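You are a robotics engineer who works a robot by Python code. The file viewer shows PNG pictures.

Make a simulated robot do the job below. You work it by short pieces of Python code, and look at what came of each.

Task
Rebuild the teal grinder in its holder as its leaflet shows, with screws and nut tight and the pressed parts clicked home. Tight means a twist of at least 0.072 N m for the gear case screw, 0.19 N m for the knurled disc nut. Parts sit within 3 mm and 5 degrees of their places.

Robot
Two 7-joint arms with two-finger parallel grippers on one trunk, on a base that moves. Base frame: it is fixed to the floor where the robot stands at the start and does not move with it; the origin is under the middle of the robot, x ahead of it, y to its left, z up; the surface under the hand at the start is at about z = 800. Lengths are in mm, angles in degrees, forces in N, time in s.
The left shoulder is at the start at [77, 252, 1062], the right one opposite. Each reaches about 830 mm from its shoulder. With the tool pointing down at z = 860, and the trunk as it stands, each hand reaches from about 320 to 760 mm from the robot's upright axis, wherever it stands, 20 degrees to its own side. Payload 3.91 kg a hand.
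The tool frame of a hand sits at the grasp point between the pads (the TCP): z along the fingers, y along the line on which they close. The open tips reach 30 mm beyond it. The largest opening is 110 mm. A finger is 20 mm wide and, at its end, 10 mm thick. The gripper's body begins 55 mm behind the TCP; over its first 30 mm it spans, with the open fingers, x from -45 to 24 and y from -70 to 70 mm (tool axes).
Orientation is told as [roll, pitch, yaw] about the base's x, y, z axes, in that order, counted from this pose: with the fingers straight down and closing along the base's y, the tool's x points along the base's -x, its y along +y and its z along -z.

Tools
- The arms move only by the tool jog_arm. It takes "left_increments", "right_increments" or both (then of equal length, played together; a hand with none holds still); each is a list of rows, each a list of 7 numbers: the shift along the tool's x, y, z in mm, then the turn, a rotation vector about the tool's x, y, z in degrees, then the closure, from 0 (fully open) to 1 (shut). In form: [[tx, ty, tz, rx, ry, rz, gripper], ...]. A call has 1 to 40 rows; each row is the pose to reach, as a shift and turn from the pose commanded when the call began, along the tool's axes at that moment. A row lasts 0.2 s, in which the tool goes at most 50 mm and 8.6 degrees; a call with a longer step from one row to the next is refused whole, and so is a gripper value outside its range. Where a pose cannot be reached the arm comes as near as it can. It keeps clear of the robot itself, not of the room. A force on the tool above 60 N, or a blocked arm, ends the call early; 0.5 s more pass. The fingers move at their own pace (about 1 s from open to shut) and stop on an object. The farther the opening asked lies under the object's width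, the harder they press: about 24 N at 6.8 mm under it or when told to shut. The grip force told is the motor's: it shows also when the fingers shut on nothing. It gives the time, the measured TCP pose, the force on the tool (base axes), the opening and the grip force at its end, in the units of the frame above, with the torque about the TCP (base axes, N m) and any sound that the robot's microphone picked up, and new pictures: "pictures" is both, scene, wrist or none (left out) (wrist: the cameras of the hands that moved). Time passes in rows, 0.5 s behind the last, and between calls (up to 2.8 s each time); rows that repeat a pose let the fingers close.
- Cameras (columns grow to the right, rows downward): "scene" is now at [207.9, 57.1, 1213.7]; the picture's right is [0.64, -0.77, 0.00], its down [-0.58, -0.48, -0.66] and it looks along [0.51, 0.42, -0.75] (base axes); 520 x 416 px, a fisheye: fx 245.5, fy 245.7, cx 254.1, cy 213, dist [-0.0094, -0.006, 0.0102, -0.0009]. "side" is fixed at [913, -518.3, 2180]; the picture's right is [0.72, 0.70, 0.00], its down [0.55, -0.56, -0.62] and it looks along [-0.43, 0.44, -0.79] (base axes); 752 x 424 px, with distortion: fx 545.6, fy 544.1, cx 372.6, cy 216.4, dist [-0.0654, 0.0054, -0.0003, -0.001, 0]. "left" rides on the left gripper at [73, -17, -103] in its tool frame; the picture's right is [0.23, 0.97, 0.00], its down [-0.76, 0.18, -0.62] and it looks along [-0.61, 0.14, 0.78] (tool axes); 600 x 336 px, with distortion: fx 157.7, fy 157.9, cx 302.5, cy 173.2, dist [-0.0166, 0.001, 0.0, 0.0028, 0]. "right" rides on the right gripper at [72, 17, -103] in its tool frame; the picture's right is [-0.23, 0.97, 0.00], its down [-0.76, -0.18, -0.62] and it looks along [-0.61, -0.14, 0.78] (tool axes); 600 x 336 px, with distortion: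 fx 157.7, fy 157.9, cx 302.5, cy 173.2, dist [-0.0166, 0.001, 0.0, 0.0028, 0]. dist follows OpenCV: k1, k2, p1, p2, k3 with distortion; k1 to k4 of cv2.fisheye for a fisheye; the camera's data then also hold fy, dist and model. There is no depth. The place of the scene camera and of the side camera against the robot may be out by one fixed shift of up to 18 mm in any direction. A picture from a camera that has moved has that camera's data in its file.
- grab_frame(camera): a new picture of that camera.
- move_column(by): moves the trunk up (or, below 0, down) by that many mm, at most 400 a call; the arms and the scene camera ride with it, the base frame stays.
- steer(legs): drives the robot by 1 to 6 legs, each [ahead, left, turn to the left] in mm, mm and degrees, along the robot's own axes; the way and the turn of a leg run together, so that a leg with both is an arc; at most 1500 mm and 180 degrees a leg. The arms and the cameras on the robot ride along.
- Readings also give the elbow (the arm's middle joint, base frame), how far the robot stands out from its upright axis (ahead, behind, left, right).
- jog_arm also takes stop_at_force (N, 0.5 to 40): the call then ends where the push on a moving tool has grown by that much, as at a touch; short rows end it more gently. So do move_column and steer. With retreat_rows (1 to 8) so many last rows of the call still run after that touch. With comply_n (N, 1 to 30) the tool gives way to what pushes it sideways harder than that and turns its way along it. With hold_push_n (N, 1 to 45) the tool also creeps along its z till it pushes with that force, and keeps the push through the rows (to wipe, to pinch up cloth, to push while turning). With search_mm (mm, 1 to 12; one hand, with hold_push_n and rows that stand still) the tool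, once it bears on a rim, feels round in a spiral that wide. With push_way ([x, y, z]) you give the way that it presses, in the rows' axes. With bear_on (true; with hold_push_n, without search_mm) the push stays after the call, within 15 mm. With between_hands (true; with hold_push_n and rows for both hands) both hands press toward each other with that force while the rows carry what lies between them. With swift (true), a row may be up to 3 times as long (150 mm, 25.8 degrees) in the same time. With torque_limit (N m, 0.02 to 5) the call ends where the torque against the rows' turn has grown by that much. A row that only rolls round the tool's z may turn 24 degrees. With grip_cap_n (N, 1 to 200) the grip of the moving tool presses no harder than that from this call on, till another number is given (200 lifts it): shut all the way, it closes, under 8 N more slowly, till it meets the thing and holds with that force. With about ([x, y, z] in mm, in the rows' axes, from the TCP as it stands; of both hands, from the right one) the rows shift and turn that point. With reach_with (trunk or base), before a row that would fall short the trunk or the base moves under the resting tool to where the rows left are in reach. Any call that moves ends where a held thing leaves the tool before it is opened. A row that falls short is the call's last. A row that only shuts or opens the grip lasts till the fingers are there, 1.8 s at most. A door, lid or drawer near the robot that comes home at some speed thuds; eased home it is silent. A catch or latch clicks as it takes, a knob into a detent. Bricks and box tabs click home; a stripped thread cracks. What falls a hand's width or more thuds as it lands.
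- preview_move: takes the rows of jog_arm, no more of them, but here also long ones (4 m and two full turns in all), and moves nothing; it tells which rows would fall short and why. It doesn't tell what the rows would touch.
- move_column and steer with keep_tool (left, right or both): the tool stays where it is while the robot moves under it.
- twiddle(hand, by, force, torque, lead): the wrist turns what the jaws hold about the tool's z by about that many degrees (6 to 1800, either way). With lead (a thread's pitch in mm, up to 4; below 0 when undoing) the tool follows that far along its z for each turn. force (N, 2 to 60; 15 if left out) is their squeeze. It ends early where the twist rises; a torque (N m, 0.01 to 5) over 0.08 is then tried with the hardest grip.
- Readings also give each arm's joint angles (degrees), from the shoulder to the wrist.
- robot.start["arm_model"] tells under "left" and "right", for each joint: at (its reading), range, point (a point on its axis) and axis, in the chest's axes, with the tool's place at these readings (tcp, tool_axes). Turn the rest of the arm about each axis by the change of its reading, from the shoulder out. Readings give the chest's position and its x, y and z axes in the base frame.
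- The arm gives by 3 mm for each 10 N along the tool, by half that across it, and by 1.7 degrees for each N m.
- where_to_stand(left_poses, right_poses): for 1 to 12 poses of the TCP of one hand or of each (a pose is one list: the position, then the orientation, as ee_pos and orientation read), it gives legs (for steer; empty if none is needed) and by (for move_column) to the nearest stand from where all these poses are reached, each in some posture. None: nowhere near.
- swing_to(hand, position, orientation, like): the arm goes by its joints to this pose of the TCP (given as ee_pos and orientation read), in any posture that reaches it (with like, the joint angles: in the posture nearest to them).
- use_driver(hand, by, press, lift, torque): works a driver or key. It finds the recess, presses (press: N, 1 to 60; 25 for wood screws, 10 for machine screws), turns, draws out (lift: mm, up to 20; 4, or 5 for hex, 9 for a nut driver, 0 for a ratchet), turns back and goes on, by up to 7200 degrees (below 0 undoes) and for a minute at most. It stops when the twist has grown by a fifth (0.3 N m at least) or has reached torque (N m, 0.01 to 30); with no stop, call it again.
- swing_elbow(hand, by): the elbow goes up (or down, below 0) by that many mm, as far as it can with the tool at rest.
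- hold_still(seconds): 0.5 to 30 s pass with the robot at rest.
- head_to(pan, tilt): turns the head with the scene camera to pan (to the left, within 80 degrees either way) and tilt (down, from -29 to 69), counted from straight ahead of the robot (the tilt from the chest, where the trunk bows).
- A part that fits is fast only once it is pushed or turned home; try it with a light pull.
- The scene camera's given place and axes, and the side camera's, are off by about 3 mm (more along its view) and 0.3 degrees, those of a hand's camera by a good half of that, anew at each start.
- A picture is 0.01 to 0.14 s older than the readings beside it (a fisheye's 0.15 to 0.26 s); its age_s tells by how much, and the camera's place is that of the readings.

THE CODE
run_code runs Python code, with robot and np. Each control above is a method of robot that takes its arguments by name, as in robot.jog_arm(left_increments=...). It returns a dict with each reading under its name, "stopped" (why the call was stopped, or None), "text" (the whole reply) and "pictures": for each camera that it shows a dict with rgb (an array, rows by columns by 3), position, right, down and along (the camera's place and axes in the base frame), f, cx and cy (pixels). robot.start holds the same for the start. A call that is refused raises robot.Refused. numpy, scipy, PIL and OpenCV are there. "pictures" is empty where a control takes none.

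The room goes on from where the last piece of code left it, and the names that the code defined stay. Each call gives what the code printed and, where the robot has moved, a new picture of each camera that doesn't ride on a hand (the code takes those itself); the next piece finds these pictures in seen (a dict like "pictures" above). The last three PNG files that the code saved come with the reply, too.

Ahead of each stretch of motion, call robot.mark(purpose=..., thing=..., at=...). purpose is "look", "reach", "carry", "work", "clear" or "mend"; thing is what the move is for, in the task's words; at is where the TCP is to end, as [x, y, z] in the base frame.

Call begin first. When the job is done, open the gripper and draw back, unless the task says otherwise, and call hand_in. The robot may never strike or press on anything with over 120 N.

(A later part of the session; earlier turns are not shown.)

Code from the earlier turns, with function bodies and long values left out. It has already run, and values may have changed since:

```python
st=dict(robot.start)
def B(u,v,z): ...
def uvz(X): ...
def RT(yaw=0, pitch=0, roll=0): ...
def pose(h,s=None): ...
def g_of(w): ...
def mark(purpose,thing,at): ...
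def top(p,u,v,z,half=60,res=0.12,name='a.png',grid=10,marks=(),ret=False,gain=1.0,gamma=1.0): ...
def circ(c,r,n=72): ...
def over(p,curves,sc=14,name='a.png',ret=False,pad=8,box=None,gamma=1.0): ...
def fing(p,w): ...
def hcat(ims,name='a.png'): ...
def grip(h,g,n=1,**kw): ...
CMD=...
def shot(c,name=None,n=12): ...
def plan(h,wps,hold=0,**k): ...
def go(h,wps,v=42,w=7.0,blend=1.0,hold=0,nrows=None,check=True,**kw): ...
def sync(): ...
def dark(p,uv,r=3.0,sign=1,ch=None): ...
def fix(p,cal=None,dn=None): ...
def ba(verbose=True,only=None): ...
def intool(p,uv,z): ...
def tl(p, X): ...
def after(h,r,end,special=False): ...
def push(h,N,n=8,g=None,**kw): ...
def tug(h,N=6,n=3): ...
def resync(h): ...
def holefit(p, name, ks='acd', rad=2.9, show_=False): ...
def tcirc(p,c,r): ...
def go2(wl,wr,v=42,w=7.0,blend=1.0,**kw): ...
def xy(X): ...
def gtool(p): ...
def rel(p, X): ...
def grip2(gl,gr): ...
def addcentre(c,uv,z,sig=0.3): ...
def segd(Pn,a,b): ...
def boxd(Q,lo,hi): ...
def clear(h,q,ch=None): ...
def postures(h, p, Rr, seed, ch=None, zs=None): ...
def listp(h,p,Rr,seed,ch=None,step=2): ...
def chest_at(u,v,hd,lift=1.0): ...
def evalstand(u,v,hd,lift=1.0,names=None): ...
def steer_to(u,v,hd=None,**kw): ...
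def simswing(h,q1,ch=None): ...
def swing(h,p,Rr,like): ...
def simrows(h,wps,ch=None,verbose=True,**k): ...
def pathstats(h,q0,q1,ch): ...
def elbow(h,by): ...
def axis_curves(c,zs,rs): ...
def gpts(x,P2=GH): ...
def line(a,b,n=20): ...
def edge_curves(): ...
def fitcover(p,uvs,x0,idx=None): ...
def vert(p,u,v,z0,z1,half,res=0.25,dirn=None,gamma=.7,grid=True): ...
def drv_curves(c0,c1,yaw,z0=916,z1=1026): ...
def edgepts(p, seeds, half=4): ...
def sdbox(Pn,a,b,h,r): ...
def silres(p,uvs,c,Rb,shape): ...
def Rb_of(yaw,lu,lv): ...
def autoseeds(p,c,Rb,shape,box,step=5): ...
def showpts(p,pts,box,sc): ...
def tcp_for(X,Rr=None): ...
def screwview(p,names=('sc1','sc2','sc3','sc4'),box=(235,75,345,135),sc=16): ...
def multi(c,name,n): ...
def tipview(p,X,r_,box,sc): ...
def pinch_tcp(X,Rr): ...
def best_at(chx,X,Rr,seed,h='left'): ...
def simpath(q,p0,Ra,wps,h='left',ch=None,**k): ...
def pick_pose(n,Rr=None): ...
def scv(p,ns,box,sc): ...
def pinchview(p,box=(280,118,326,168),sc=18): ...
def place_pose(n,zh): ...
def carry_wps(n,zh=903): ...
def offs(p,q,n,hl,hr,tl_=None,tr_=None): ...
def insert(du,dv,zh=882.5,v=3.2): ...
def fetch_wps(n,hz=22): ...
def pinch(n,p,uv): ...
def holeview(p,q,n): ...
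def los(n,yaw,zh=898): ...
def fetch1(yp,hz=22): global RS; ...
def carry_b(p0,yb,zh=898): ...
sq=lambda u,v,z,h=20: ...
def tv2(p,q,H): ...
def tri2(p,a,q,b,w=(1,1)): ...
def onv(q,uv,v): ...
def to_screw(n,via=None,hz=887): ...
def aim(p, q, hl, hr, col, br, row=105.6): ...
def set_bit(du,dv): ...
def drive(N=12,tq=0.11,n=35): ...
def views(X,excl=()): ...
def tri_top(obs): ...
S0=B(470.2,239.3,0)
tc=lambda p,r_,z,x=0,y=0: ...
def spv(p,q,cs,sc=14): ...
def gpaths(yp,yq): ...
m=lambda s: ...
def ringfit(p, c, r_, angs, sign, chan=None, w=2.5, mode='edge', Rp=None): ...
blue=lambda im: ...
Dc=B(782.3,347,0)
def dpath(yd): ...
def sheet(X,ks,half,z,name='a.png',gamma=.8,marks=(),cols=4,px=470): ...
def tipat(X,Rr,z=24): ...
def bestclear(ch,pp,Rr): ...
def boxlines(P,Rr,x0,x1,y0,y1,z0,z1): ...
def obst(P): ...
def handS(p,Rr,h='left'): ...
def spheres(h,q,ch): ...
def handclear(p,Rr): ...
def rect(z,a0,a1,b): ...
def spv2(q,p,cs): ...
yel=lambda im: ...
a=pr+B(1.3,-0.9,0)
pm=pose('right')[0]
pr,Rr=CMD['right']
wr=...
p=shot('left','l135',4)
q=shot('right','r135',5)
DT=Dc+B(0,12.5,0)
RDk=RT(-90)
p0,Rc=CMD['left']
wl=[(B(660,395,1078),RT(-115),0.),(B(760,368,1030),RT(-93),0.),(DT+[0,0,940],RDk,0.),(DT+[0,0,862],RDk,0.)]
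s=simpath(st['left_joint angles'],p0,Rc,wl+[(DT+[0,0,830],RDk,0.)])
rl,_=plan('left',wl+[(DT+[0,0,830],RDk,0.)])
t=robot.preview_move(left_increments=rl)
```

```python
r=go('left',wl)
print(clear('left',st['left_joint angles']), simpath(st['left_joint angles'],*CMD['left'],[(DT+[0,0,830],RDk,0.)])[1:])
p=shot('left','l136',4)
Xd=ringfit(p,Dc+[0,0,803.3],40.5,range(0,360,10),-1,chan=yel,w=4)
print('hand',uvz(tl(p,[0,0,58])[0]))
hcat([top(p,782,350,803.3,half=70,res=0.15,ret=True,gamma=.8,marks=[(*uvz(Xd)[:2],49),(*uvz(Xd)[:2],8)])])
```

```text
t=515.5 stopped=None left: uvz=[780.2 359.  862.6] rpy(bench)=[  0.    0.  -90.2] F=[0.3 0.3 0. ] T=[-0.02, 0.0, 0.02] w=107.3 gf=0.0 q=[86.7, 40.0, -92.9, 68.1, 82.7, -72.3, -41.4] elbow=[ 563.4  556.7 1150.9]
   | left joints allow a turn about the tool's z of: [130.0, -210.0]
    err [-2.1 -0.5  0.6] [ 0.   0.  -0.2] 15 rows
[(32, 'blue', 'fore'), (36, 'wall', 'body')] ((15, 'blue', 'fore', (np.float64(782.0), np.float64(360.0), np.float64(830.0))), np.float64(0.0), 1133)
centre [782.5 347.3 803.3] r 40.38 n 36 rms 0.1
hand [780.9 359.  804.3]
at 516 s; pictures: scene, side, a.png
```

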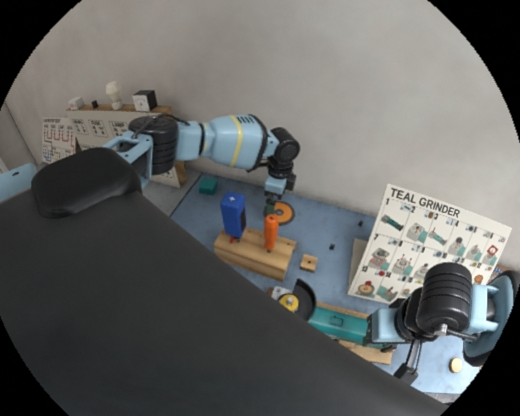

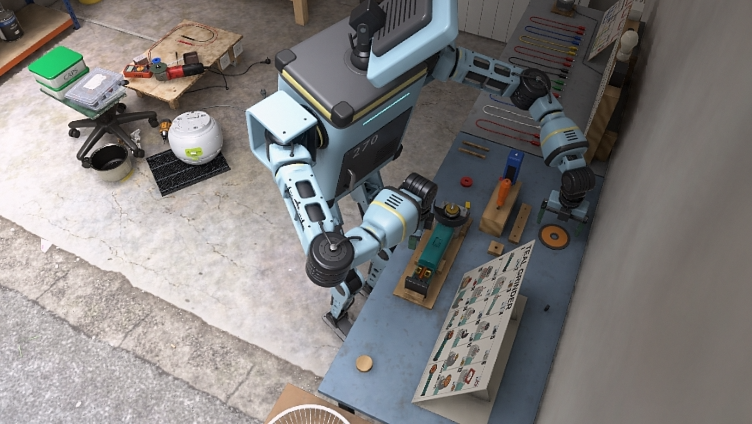

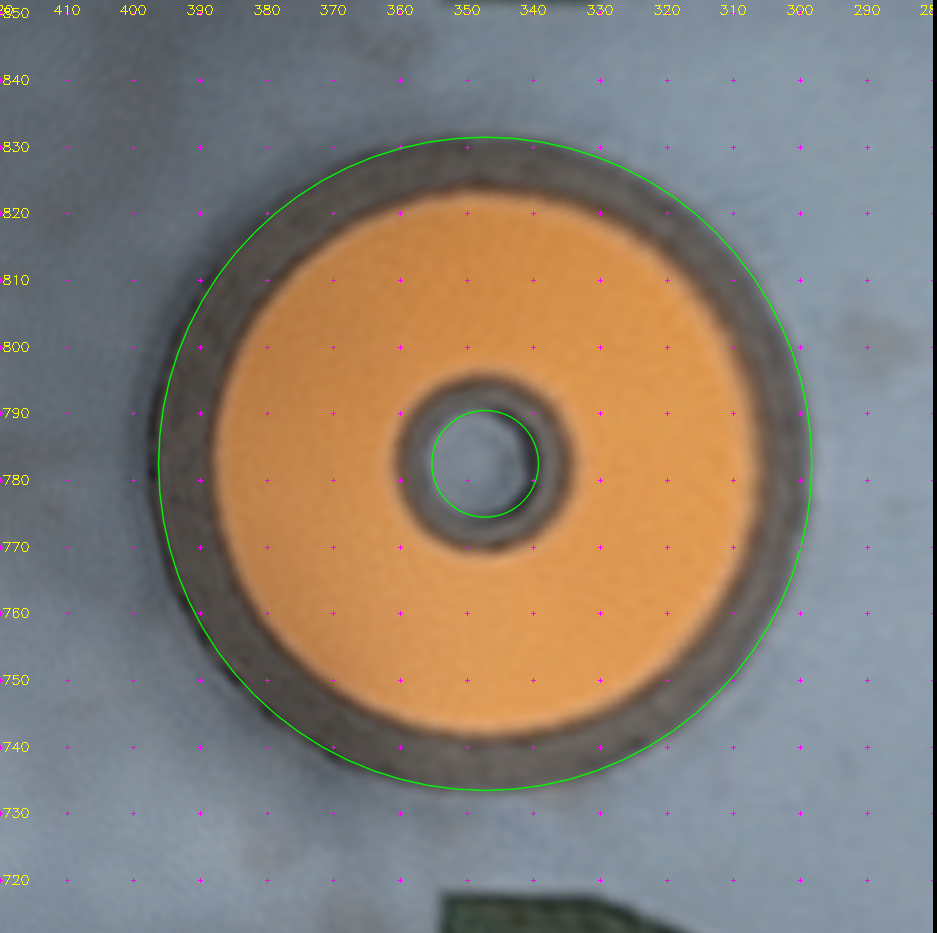

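```python
pc,Rc=CMD['left']; a=pc+B(1.6,0.3,0)
r=go('left',[(xy(a)+[0,0,840],RDk,0.)],v=12)
print(clear('left',st['left_joint angles']))
r=go('left',[(xy(a)+[0,0,826],RDk,0.)],v=2.2,stop_at_force=3)
p=shot('left','l137',3)
Xd=ringfit(p,Dc+[0,0,803.3],40.5,range(0,360,10),-1,chan=yel,w=4); print('hand',uvz(tl(p,[0,0,27])[0]),clear('left',st['left_joint angles']))
hcat([top(p,782,350,803.3,half=70,res=0.15,ret=True,gamma=.8,marks=[(*uvz(Xd)[:2],49),(*uvz(Xd)[:2],8)])])
```

```text
t=516.7 stopped=None left: uvz=[783.6 359.6 840.7] rpy(bench)=[ -0.1   0.  -90.1] F=[-0.1 -0.7  0.4] T=[0.0, -0.04, -0.03] w=107.3 gf=0.0 q=[84.5, 38.4, -92.7, 64.7, 82.2, -70.3, -43.0] elbow=[ 563.6  548.4 1137.1]
   | left joints allow a turn about the tool's z of: [130.0, -210.0]
    err [ 0.3 -0.   0.7] [-0.03  0.09 -0.1 ] 4 rows
[(21, 'blue', 'fore'), (34, 'wall', 'body')]
t=519.0 stopped=stopped in row 9 (left hand): the force on the tool changed by as much as was asked; the commanded pose now lies on the row's line, as far along as the tool got left: uvz=[782.6 358.2 830.5] rpy(bench)=[ -0.1   0.  -90.2] F=[-0.8  0.6 -0.5] T=[-0.02, 0.03, 0.02] w=110.2 gf=0.0 q=[83.4, 37.4, -92.5, 62.9, 81.9, -69.3, -43.7] elbow=[ 568.1  544.7 1132.4]
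   | left joints allow a turn about the tool's z of: [120.0, -220.0]
   | stopped in row 9 (left hand): the force on the tool changed by as much as was asked; the commanded pose now lies on the row's line, as far along as the tool got
    err [-0.7 -1.4  4.5] [-0.03  0.09 -0.2 ] 9 rows
centre [782.1 346.2 803.3] r 40.61 n 36 rms 0.09
hand [783.1 358.2 803.3] [(15, 'blue', 'fore'), (34, 'wall', 'body')]
at 519 s; pictures: scene, side, a.png
```

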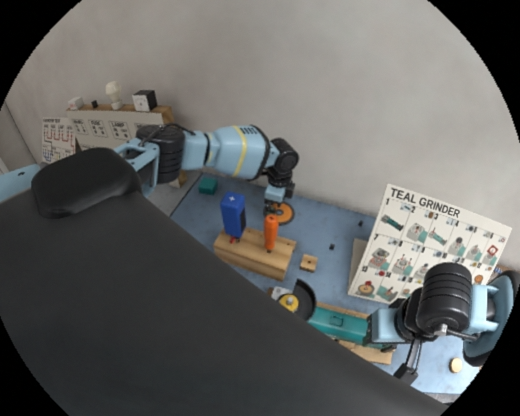

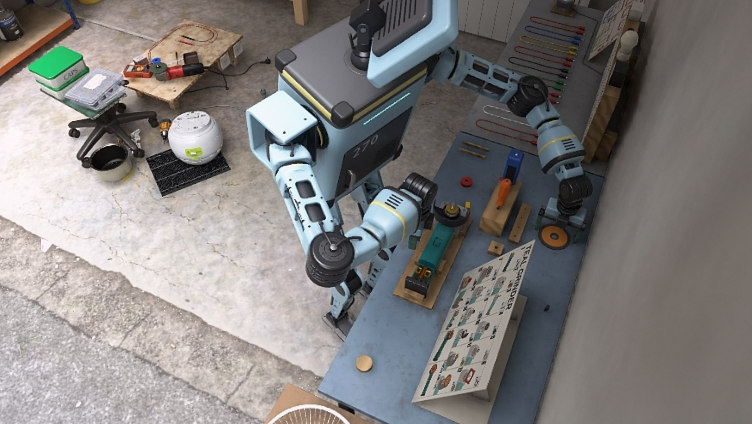

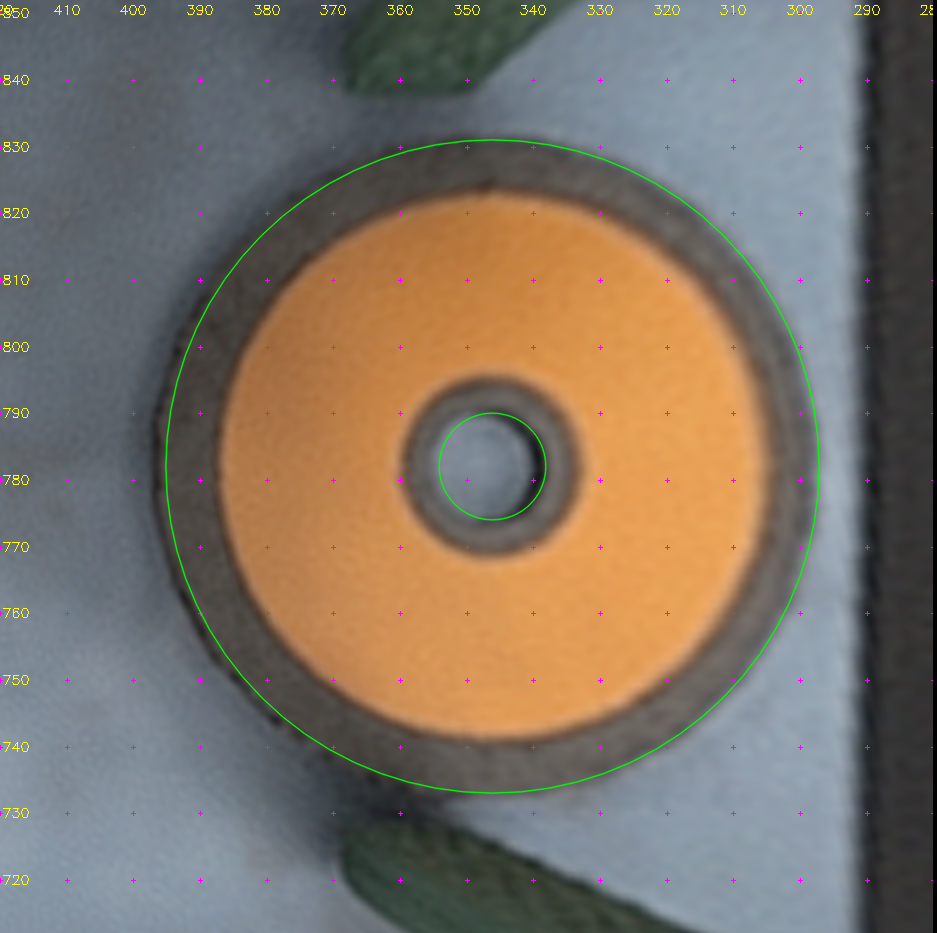

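```python
r=push('left',2,n=6,g=1.0,grip_cap_n=18)
mark('carry','disc',S0+B(0,12,929))
pc,Rc=CMD['left']
r=go('left',[(pc+[0,0,18],RDk,1.0)],v=7)
p=shot('left','l138',4)
zt=tl(p,[0,0,26.7])[0]
Xd=ringfit(p,zt+B(0,-12,0),40.5,range(0,360,10),-1,chan=yel,w=4); print('hand',uvz(zt),'offset',uvz(Xd-zt))
hcat([top(p,782,350,zt[2],half=70,res=0.15,ret=True,gamma=.8,marks=[(*uvz(Xd)[:2],49),(*uvz(Xd)[:2],8),(*uvz(Xd)[:2],40.5)])])
```

```text
t=521.0 stopped=None left: uvz=[782.4 358.6 830.5] rpy(bench)=[ -0.1  -0.1 -90.2] F=[-0.5  0.8  2.4] T=[-0.03, -0.05, -0.03] w=98.2 gf=16.6 q=[83.3, 37.5, -92.4, 63.0, 81.8, -69.3, -43.7] elbow=[ 565.1  549.3 1131.3]
   | left joints allow a turn about the tool's z of: [120.0, -220.0]
t=522.3 stopped=None left: uvz=[783.5 359.  847.1] rpy(bench)=[  0.1  -0.1 -89.6] F=[ 0.8  0.6 -1.2] T=[0.01, -0.02, 0.02] w=98.2 gf=15.8 q=[84.7, 38.9, -91.9, 65.7, 81.7, -71.2, -42.0] elbow=[ 565.7  548.7 1141.2]
   | left joints allow a turn about the tool's z of: [130.0, -210.0]
    err [ 1.1  0.4 -1.4] [-0.06 -0.13  0.4 ] 5 rows
centre [782.9 346.3 820.7] r 40.5 n 36 rms 0.08
hand [783.  359.  820.7] offset [ -0.1 -12.8   0. ]
at 522 s; pictures: scene, side, a.png
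```

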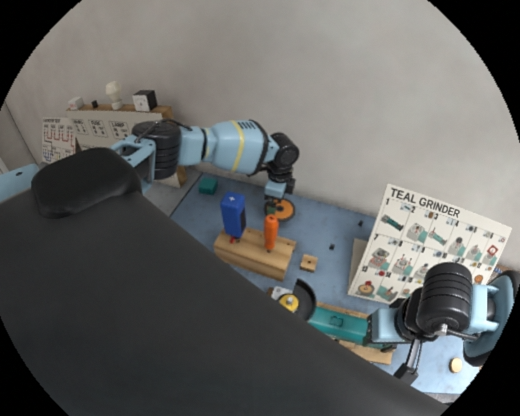

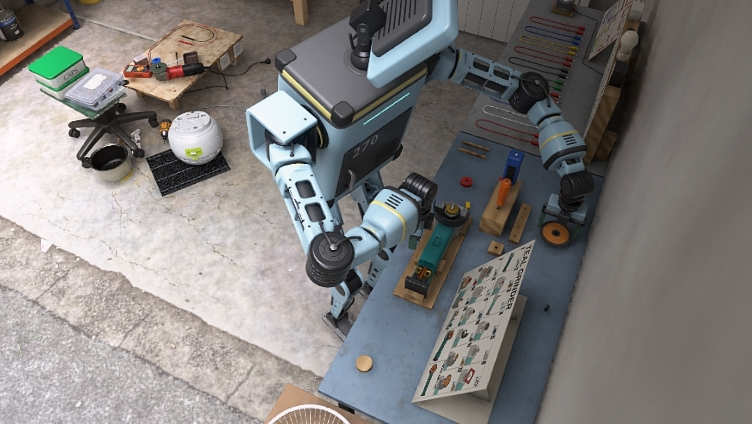

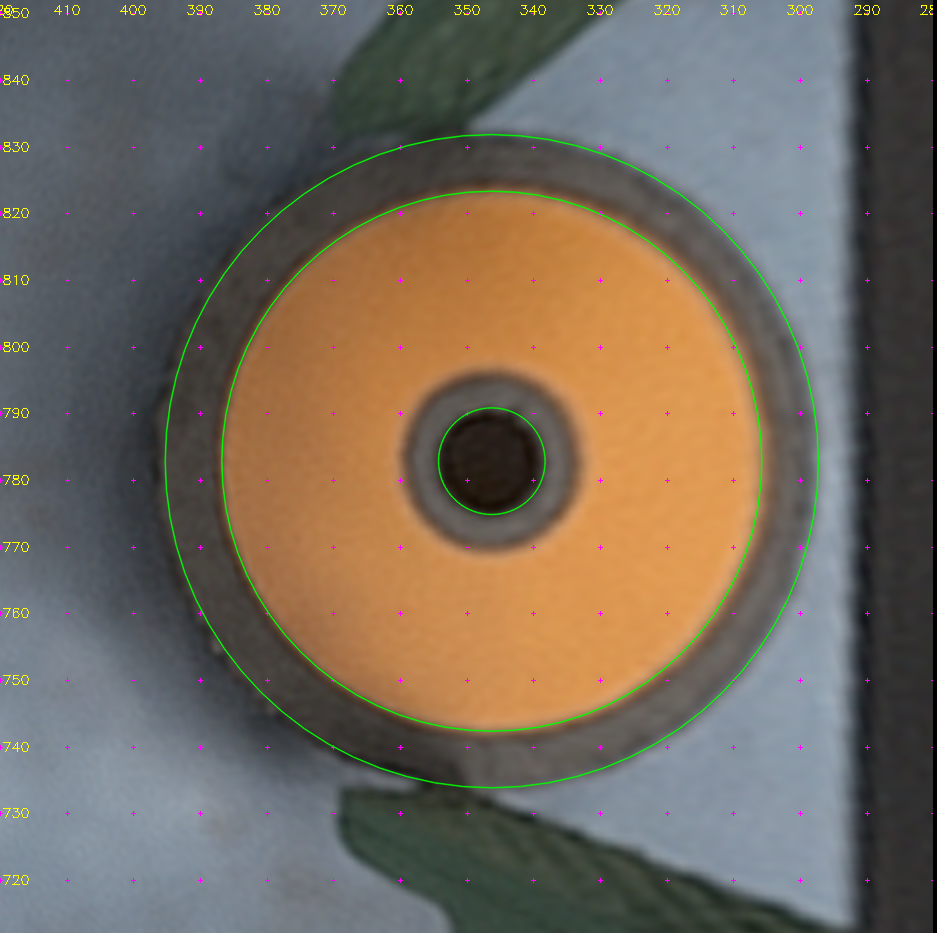

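```python
for i in range(3):
    p=shot('left','l139',8); zt=tl(p,[0,0,26.7])[0]
    Xd=ringfit(p,zt+B(0,-12,0),40.5,range(0,360,10),-1,chan=yel,w=4); o=tl(p,[0,0,0])[0]; print('   offset',[(round(float((Xd-zt)@(tl(p,e)[0]-o)),2)) for e in np.eye(3)[:2]])
pc,Rc=CMD['left']; ST=S0+B(0,12.8,0)
wl=[(xy(pc)+[0,0,900],RDk,1.),(B(735,285,975),RDk,1.),(B(690,232,1000),RDk,1.),(B(560,228,1000),RDk,1.),(ST+[0,0,985],RDk,1.),(ST+[0,0,956],RDk,1.)]
print(simpath(st['left_joint angles'],pc,Rc,wl+[(ST+[0,0,929],RDk,1.)]))
pts=np.array([x[0]+B(0,-12.8,-28) for x in plan('left',wl,v=30)[1]]); ob_=obst(pts); print({k:int((v-49).min()) for k,v in ob_.items()})
```

```text
centre [782.9 346.2 820.7] r 40.5 n 36 rms 0.09
   offset [-12.78, -0.19]
centre [782.9 346.3 820.7] r 40.5 n 36 rms 0.08
   offset [-12.76, -0.2]
centre [782.9 346.2 820.7] r 40.52 n 36 rms 0.07
   offset [-12.78, -0.22]
(array([ 88.36156584,  37.09475976, -97.54350233, 131.14948241,
        69.45454401, -85.69597363,  24.79215846]), (25, 'blue', 'fore', (np.float64(783.0), np.float64(359.0), np.float64(851.0))), np.float64(0.2), 1152)
{'blue': 108, 'orange': 47, 'block': 54, 'leaflet': 69, 'leafback': 153, 'wall': 46, 'panel': 316}
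at 522 s; pictures: none, as the robot has not moved
```

```python
r=go('left',wl,v=30)
p=shot('left','l140',6); q=shot('right','r140',4)
zt=tl(p,[0,0,26.7])[0]
Xd=ringfit(p,zt+B(0,-12.8,0),40.5,range(0,360,10),-1,chan=yel,w=4); print('hand',uvz(zt),'offset',uvz(Xd-zt))
hcat([over(p,[circ(Xd,8),circ(S0+[0,0,919.5],5)],22,box=(284,136,324,180),ret=True,gamma=.8),over(q,[circ(Xd,49),circ(Xd,8),circ(S0+[0,0,919.5],5),circ(S0+[0,0,899.3],19)],6,box=(380,105,540,235),ret=True,gamma=.8)])
```

```text
t=526.5 stopped=None left: uvz=[470.2 251.5 955.4] rpy(bench)=[  0.1  -0.1 -89.6] F=[-0.3 -0.2 -0.3] T=[-0.01, 0.01, 0.02] w=98.2 gf=16.1 q=[90.9, 37.2, -95.0, 132.7, 73.5, -87.8, 25.9] elbow=[ 577.2  542.8 1164.7]
   | left joints allow a turn about the tool's z of: [200.0, -150.0]
    err [ 0.  -0.6 -0.6] [-0.06 -0.13  0.4 ] 19 rows
centre [470.1 238.7 928.6] r 40.47 n 36 rms 0.07
hand [470.2 251.4 928.6] offset [ -0.1 -12.8   0. ]
at 527 s; pictures: scene, side, a.png
```

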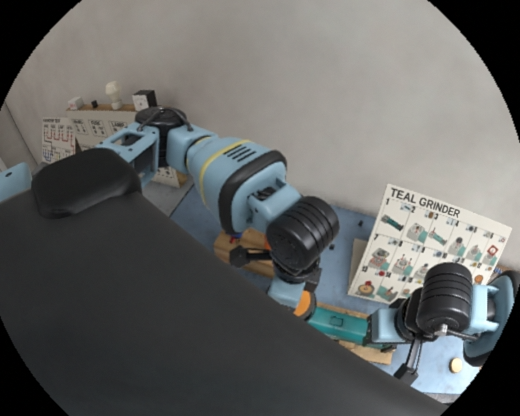

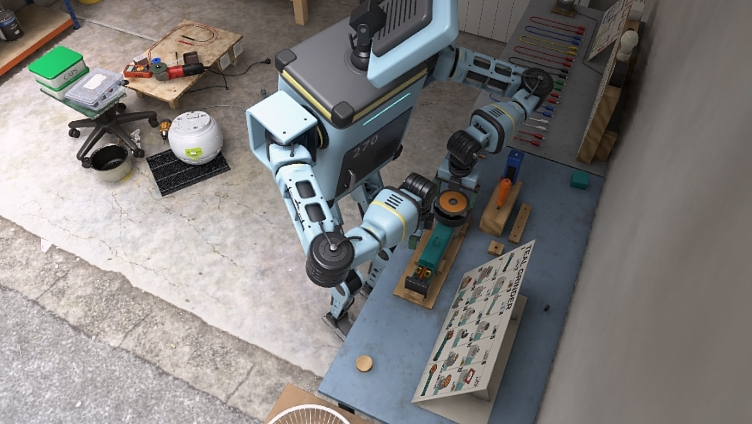

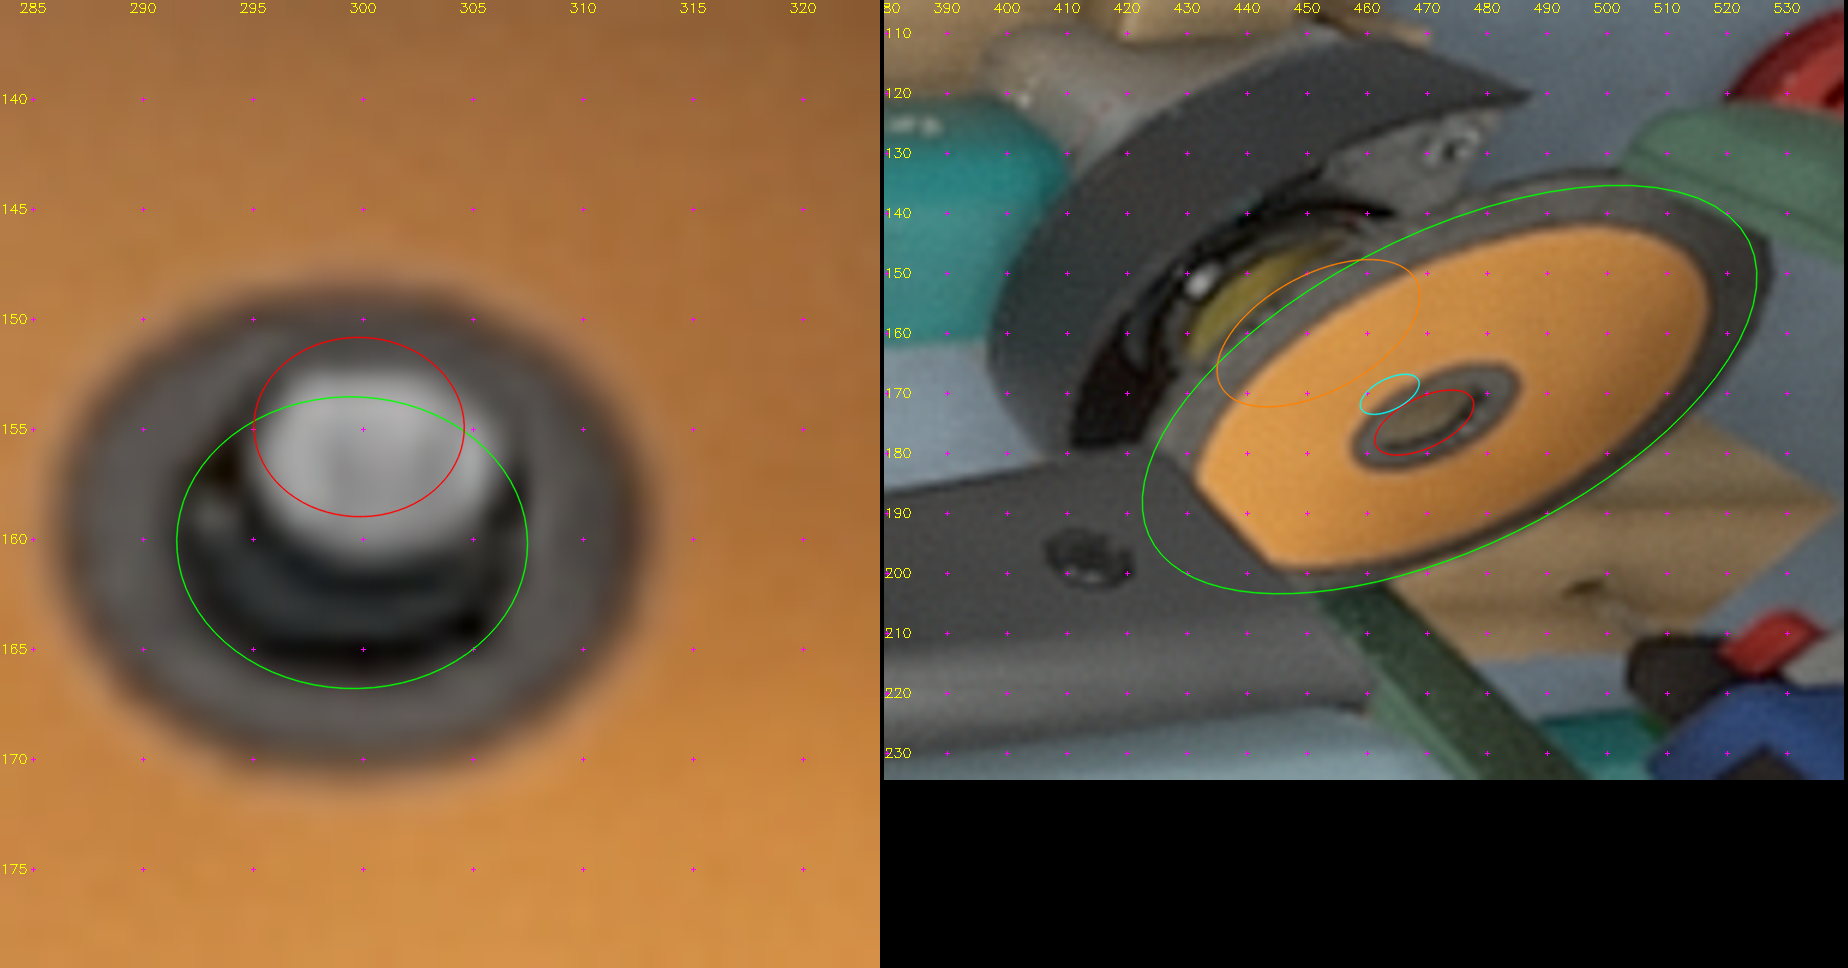

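```python
pc,Rc=CMD['left']; a=pc+B(0.4,-0.4,0)
r=go('left',[(a-[0,0,3],Rc,1.0),(xy(a)+[0,0,934],Rc,1.0)],v=2.6,stop_at_force=2.5,blend=0)
p=shot('left','l141',8); q=shot('right','r141',4)
zt=tl(p,[0,0,26.7])[0]
Xd=ringfit(p,zt+B(0,-12.8,0),40.5,range(0,360,10),-1,chan=yel,w=4); print('hand',uvz(zt),'offset',uvz(Xd-zt))
hcat([over(p,[circ(Xd,8),circ(xy(Xd)+[0,0,919.5],5),circ(xy(Xd)+[0,0,901.5],7.5)],22,box=(282,142,320,184),ret=True,gamma=.8),over(q,[circ(Xd,49),circ(Xd,8),circ(S0+[0,0,919.5],5)],6,box=(380,105,540,235),ret=True,gamma=.8)])
```

```text
t=528.9 stopped=None left: uvz=[472.  251.6 932.6] rpy(bench)=[  0.    0.  -89.6] F=[-0.1  0.  -1.4] T=[0.0, 0.01, -0.03] w=98.2 gf=16.3 q=[88.6, 37.1, -96.7, 131.0, 70.1, -86.3, 24.9] elbow=[ 570.8  539.8 1157.1]
   | left joints allow a turn about the tool's z of: [200.0, -160.0]
    err [ 1.4  0.1 -1.4] [0.02 0.04 0.28] 11 rows
centre [471.6 238.3 906.1] r 40.44 n 36 rms 0.07
hand [471.7 251.1 906.1] offset [ -0.1 -12.8   0. ]
at 529 s; pictures: scene, side, a.png
```

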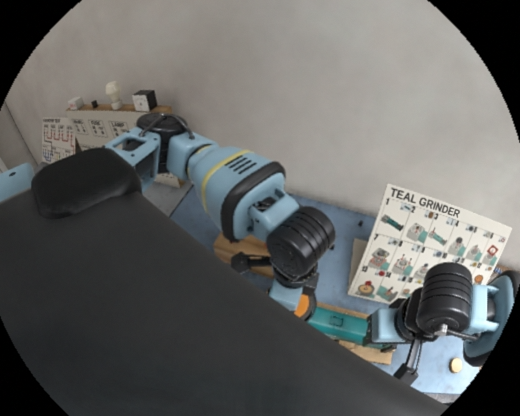

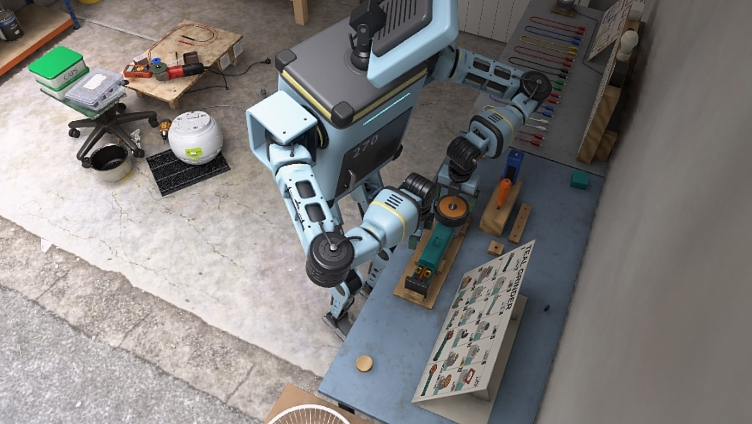

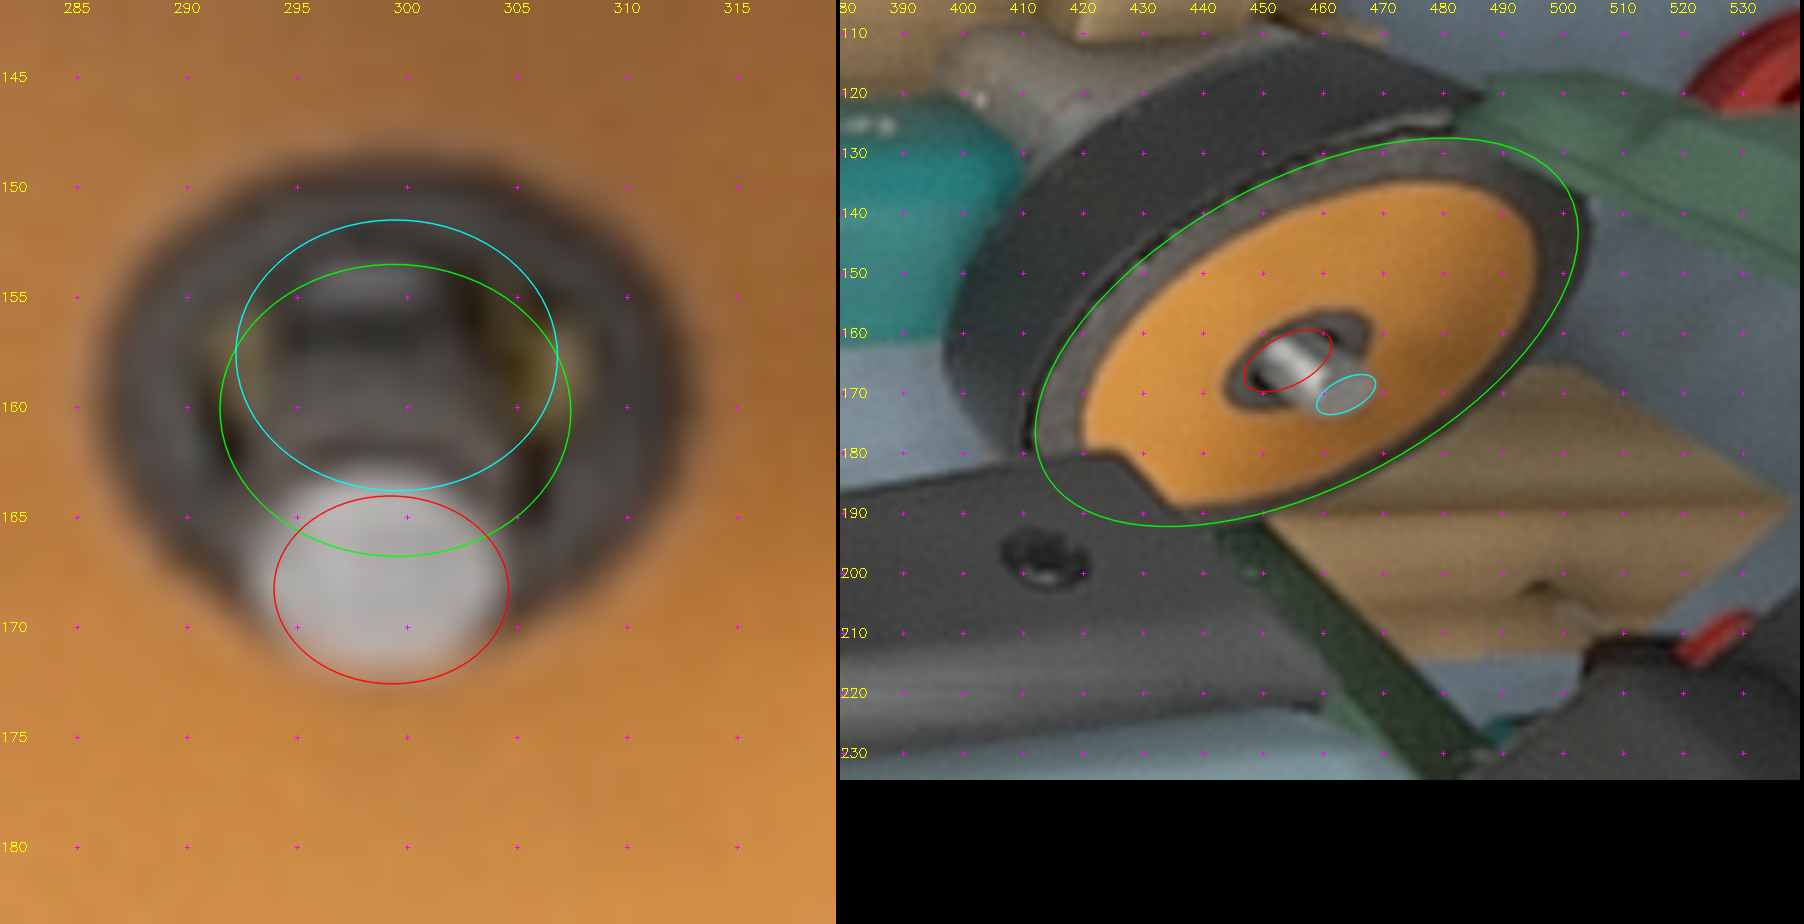

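```python
pc,Rc=CMD['left']; a=pc+B(-0.8,0.2,0)
r=go('left',[(a-[0,0,0.5],Rc,1.0),(a-[0,0,8],Rc,1.0)],v=1.1,stop_at_force=2.5,blend=0)
p=shot('left','l142',8); q=shot('right','r142',4)
zt=tl(p,[0,0,26.7])[0]
Xd=ringfit(p,zt+B(0,-12.8,0),40.5,range(0,360,10),-1,chan=yel,w=4); print('hand',uvz(zt),'offset',uvz(Xd-zt))
hcat([over(p,[circ(Xd,8),circ(xy(Xd)+[0,0,919.5],5)],22,box=(282,142,320,184),ret=True,gamma=.8),over(q,[circ(S0+[0,0,902.6],40.5),circ(S0+[0,0,902.6],8),circ(S0+[0,0,919.5],5)],6,box=(380,105,540,235),ret=True,gamma=.8)])
```

```text
t=530.8 stopped=stopped in row 7 (left hand): the force on the tool changed by as much as was asked; the commanded pose now lies on the row's line, as far along as the tool got left: uvz=[470.4 251.  930.7] rpy(bench)=[  0.1  -0.1 -89.6] F=[ 0.6  0.3 -0.5] T=[0.02, -0.02, -0.02] w=98.2 gf=16.3 q=[88.1, 37.0, -97.0, 131.0, 69.5, -86.1, 25.0] elbow=[ 575.8  540.3 1149.9]
   | left joints allow a turn about the tool's z of: [200.0, -160.0]
   | stopped in row 7 (left hand): the force on the tool changed by as much as was asked; the commanded pose now lies on the row's line, as far along as the tool got
    err [ 0.1 -0.7  5.1] [-0.05 -0.1   0.2 ] 10 rows
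centre [470.  238.  903.6] r 40.51 n 36 rms 0.08
hand [470.1 250.8 903.6] offset [ -0.1 -12.8   0. ]
at 531 s; pictures: scene, side, a.png
```

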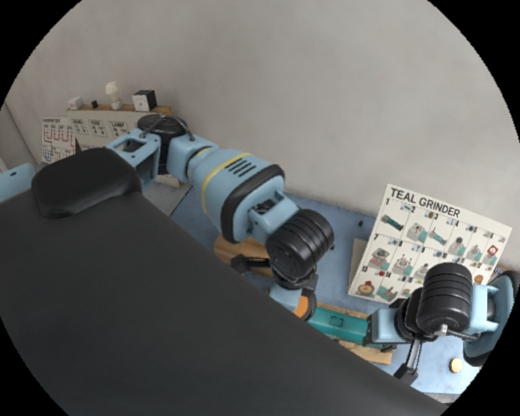

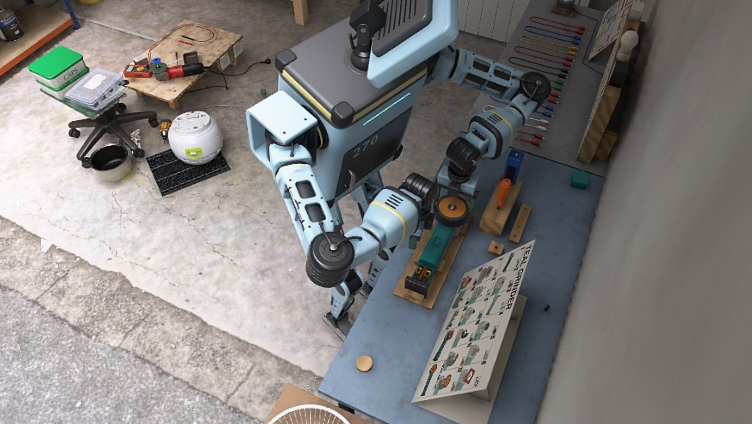

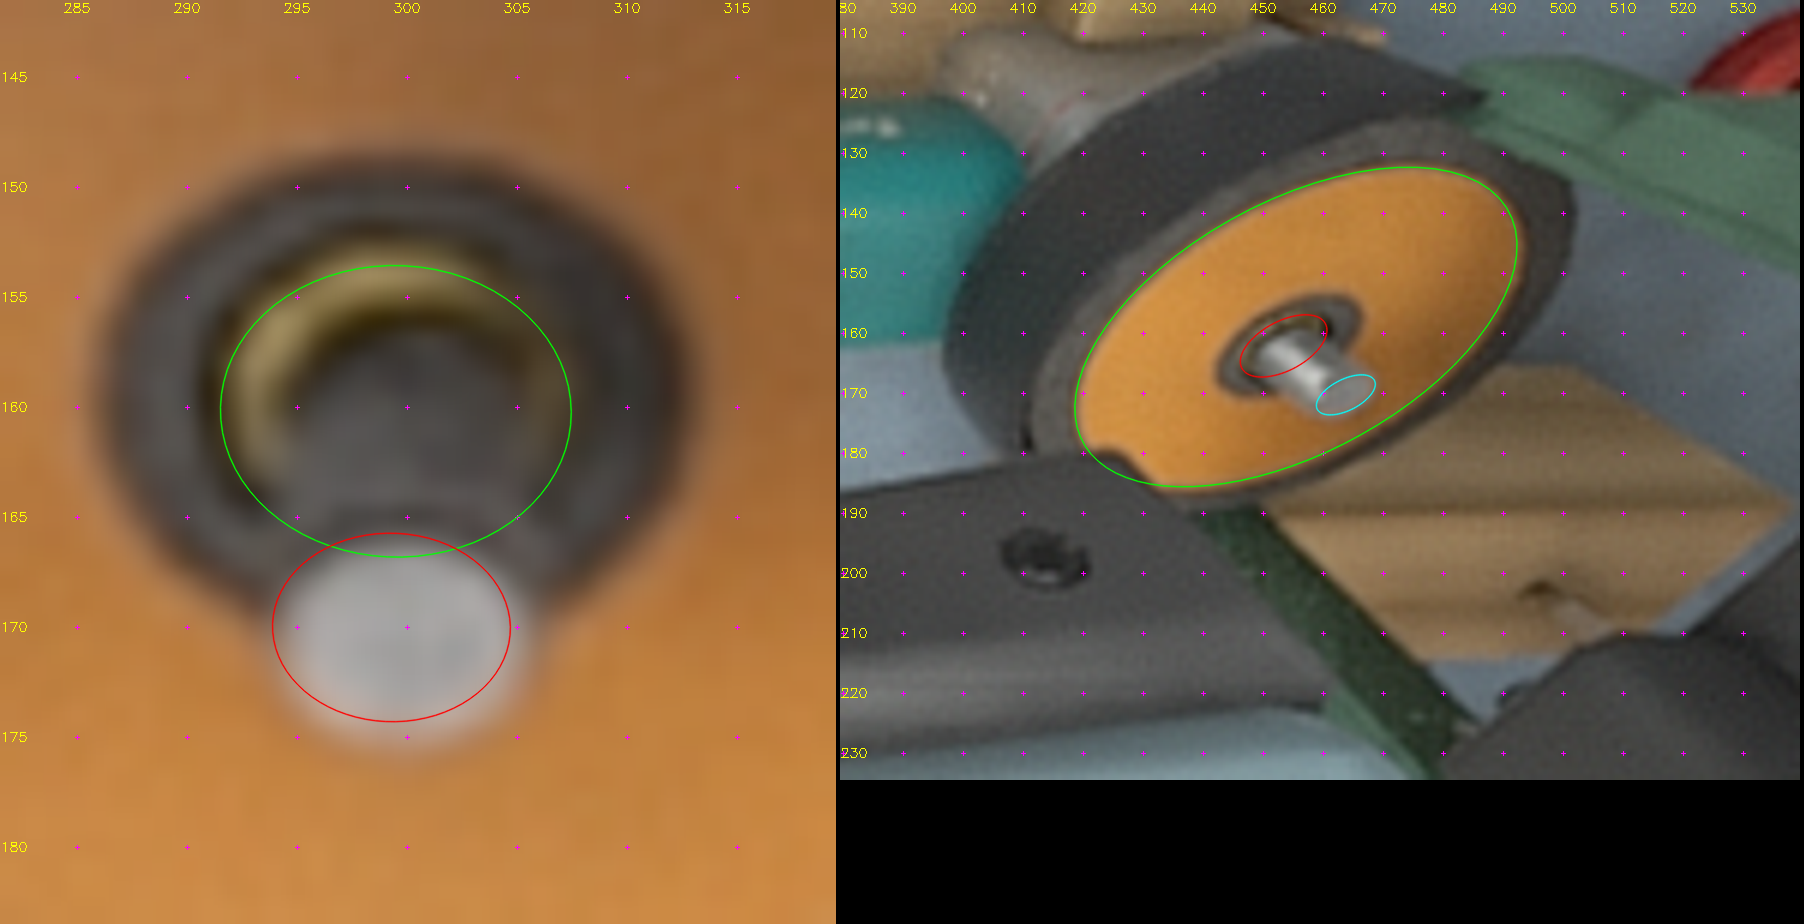

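```python
mark('clear','disc',xy(CMD['left'][0])+[0,0,975])
grip('left',g_of(107),grip_cap_n=200)
vn=views(B(459,441.6,811)); print(vn[:16])
sheet(B(459,441.6,811),['l131','l116','l105','l93','r140','l135','l110','r30'],32,811,'a.png',gamma=.8,marks=[(459,441.6,19)])
```

```text
t=531.3 stopped=None left: uvz=[470.4 251.  930.7] rpy(bench)=[  0.1  -0.1 -89.6] F=[-0.8 -0.5  0.4] T=[0.02, 0.0, -0.01] w=107.0 gf=0.0 q=[88.1, 37.0, -97.0, 131.0, 69.5, -86.1, 25.0] elbow=[ 575.8  540.3 1149.9]
   | left joints allow a turn about the tool's z of: [200.0, -160.0]
[(12.9, 'l117', 63, -95), (12.1, 'l122', 49, 114), (11.8, 'l123', 50, 115), (11.5, 'l116', 65, -95), (10.6, 'l121', 53, 115), (10.0, 'l120', 54, 115), (10.0, 'l119', 54, 115), (9.8, 'l118', 55, 114), (9.1, 'r134', 47, 71), (9.1, 'l61', 68, 134), (9.0, 'l60', 68, 133), (8.9, 'l56', 57, 51), (8.0, 'r133', 52, 70), (7.3, 'r55', 32, 82), (7.3, 'r54', 32, 82), (7.3, 'r53', 32, 82)]
at 531 s; pictures: scene, side, a.png
```

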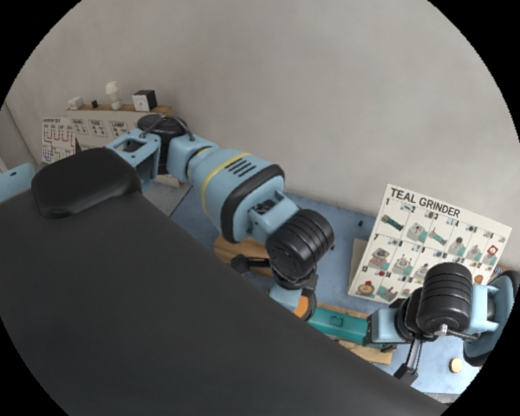

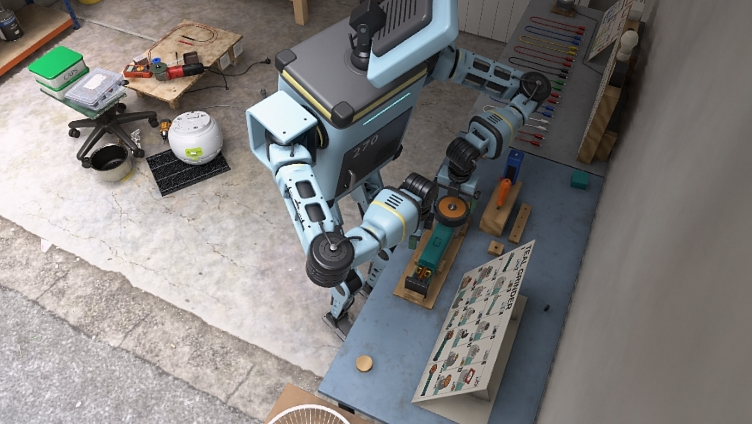

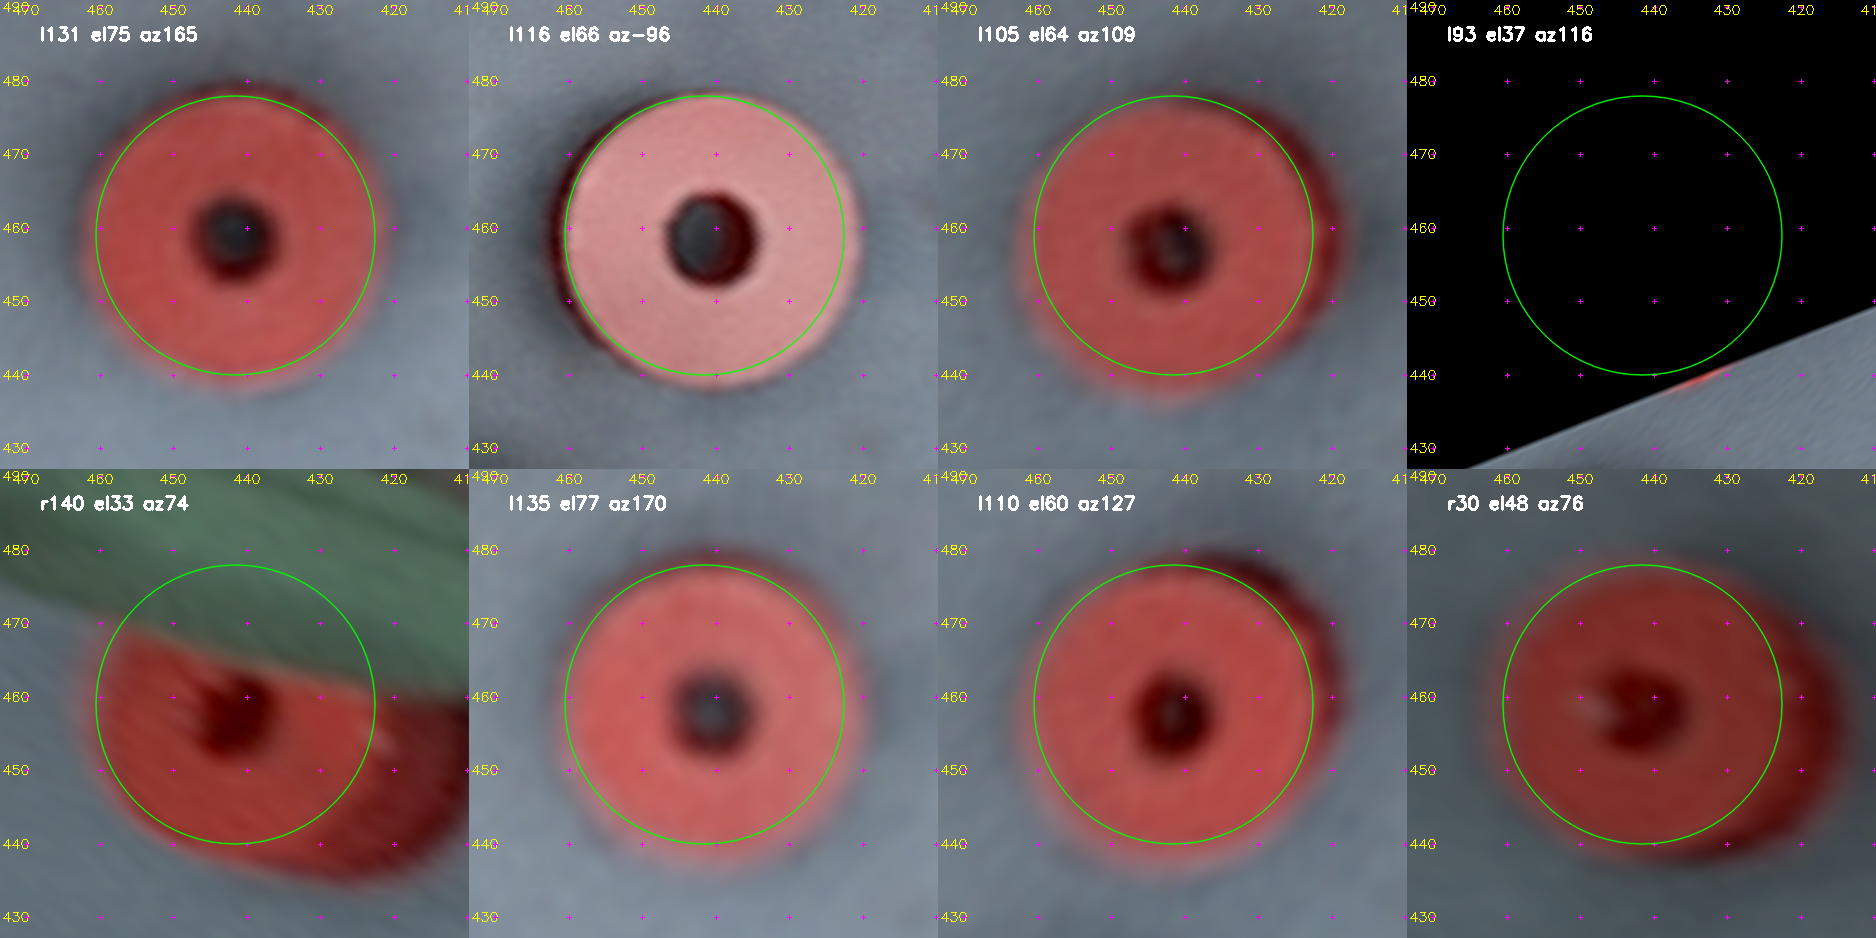

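```python
pc,Rc=CMD['left']; Nc=B(458.2,441.3,0); RN=RT(-90)
wl=[(xy(pc)+[0,0,955],Rc,g_of(107)),(B(478,290,972),RN,g_of(90)),(B(482,370,935),RN,g_of(62)),(B(468,430,880),RN,g_of(54)),(Nc+[0,0,856],RN,g_of(54))]
print(simpath(st['left_joint angles'],pc,Rc,wl+[(Nc+[0,0,833],RN,0)])); print([tuple(uvz(x[0]).round(0)) for x in plan('left',wl)[1][:5]])
mark('reach','knurled disc nut',Nc+[0,0,833])
r=go('left',wl)
p=shot('left','l143',4); q=shot('right','r143',5)
red=lambda im: im[...,0]-im[...,1]
Xn=ringfit(p,Nc+[0,0,811.7],6.2,range(0,360,12),1,w=3.5); print('hand',uvz(tl(p,[0,0,45])[0]))
Xq=ringfit(q,S0+[0,0,903],40.5,range(110,330,6),-1,chan=yel,w=4)
hcat([top(p,458,441,811.7,half=32,res=0.09,ret=True,gamma=.8,marks=[(*uvz(Xn)[:2],20),(*uvz(Xn)[:2],6.2)]),top(q,470,239,903,half=62,res=0.16,ret=True,gamma=.8,marks=[(470.2,239.3,40.5),(470.2,239.3,8)])])
```

```text
(array([  74.68258602,   71.89224857, -109.28795744,  137.2088005 ,
         46.42296682,  -67.51426354,    5.19667422]), (36, 'blue', 'body', (np.float64(480.0), np.float64(369.0), np.float64(933.0))), np.float64(0.2), 1159)
[(np.float64(471.0), np.float64(253.0), np.float64(939.0)), (np.float64(473.0), np.float64(266.0), np.float64(959.0)), (np.float64(478.0), np.float64(298.0), np.float64(965.0)), (np.float64(480.0), np.float64(332.0), np.float64(952.0)), (np.float64(481.0), np.float64(366.0), np.float64(935.0))]
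t=533.7 stopped=None left: uvz=[458.7 441.9 857.2] rpy(bench)=[  0.    0.  -90.4] F=[-0.3  1.2 -0.5] T=[0.01, 0.03, 0.01] w=54.1 gf=0.1 q=[77.5, 74.2, -108.2, 140.2, 49.7, -69.6, 3.5] elbow=[ 455.   725.  1169.3]
   | left joints allow a turn about the tool's z of: [180.0, -170.0]
    err [0.5 0.6 1.2] [ 0.   0.  -0.4] 9 rows
centre [457.1 440.5 811.7] r 6.33 n 30 rms 0.11
hand [458.6 441.9 811.9]
centre [470.3 240.  903. ] r 40.44 n 37 rms 0.68
at 534 s; pictures: scene, side, a.png
```

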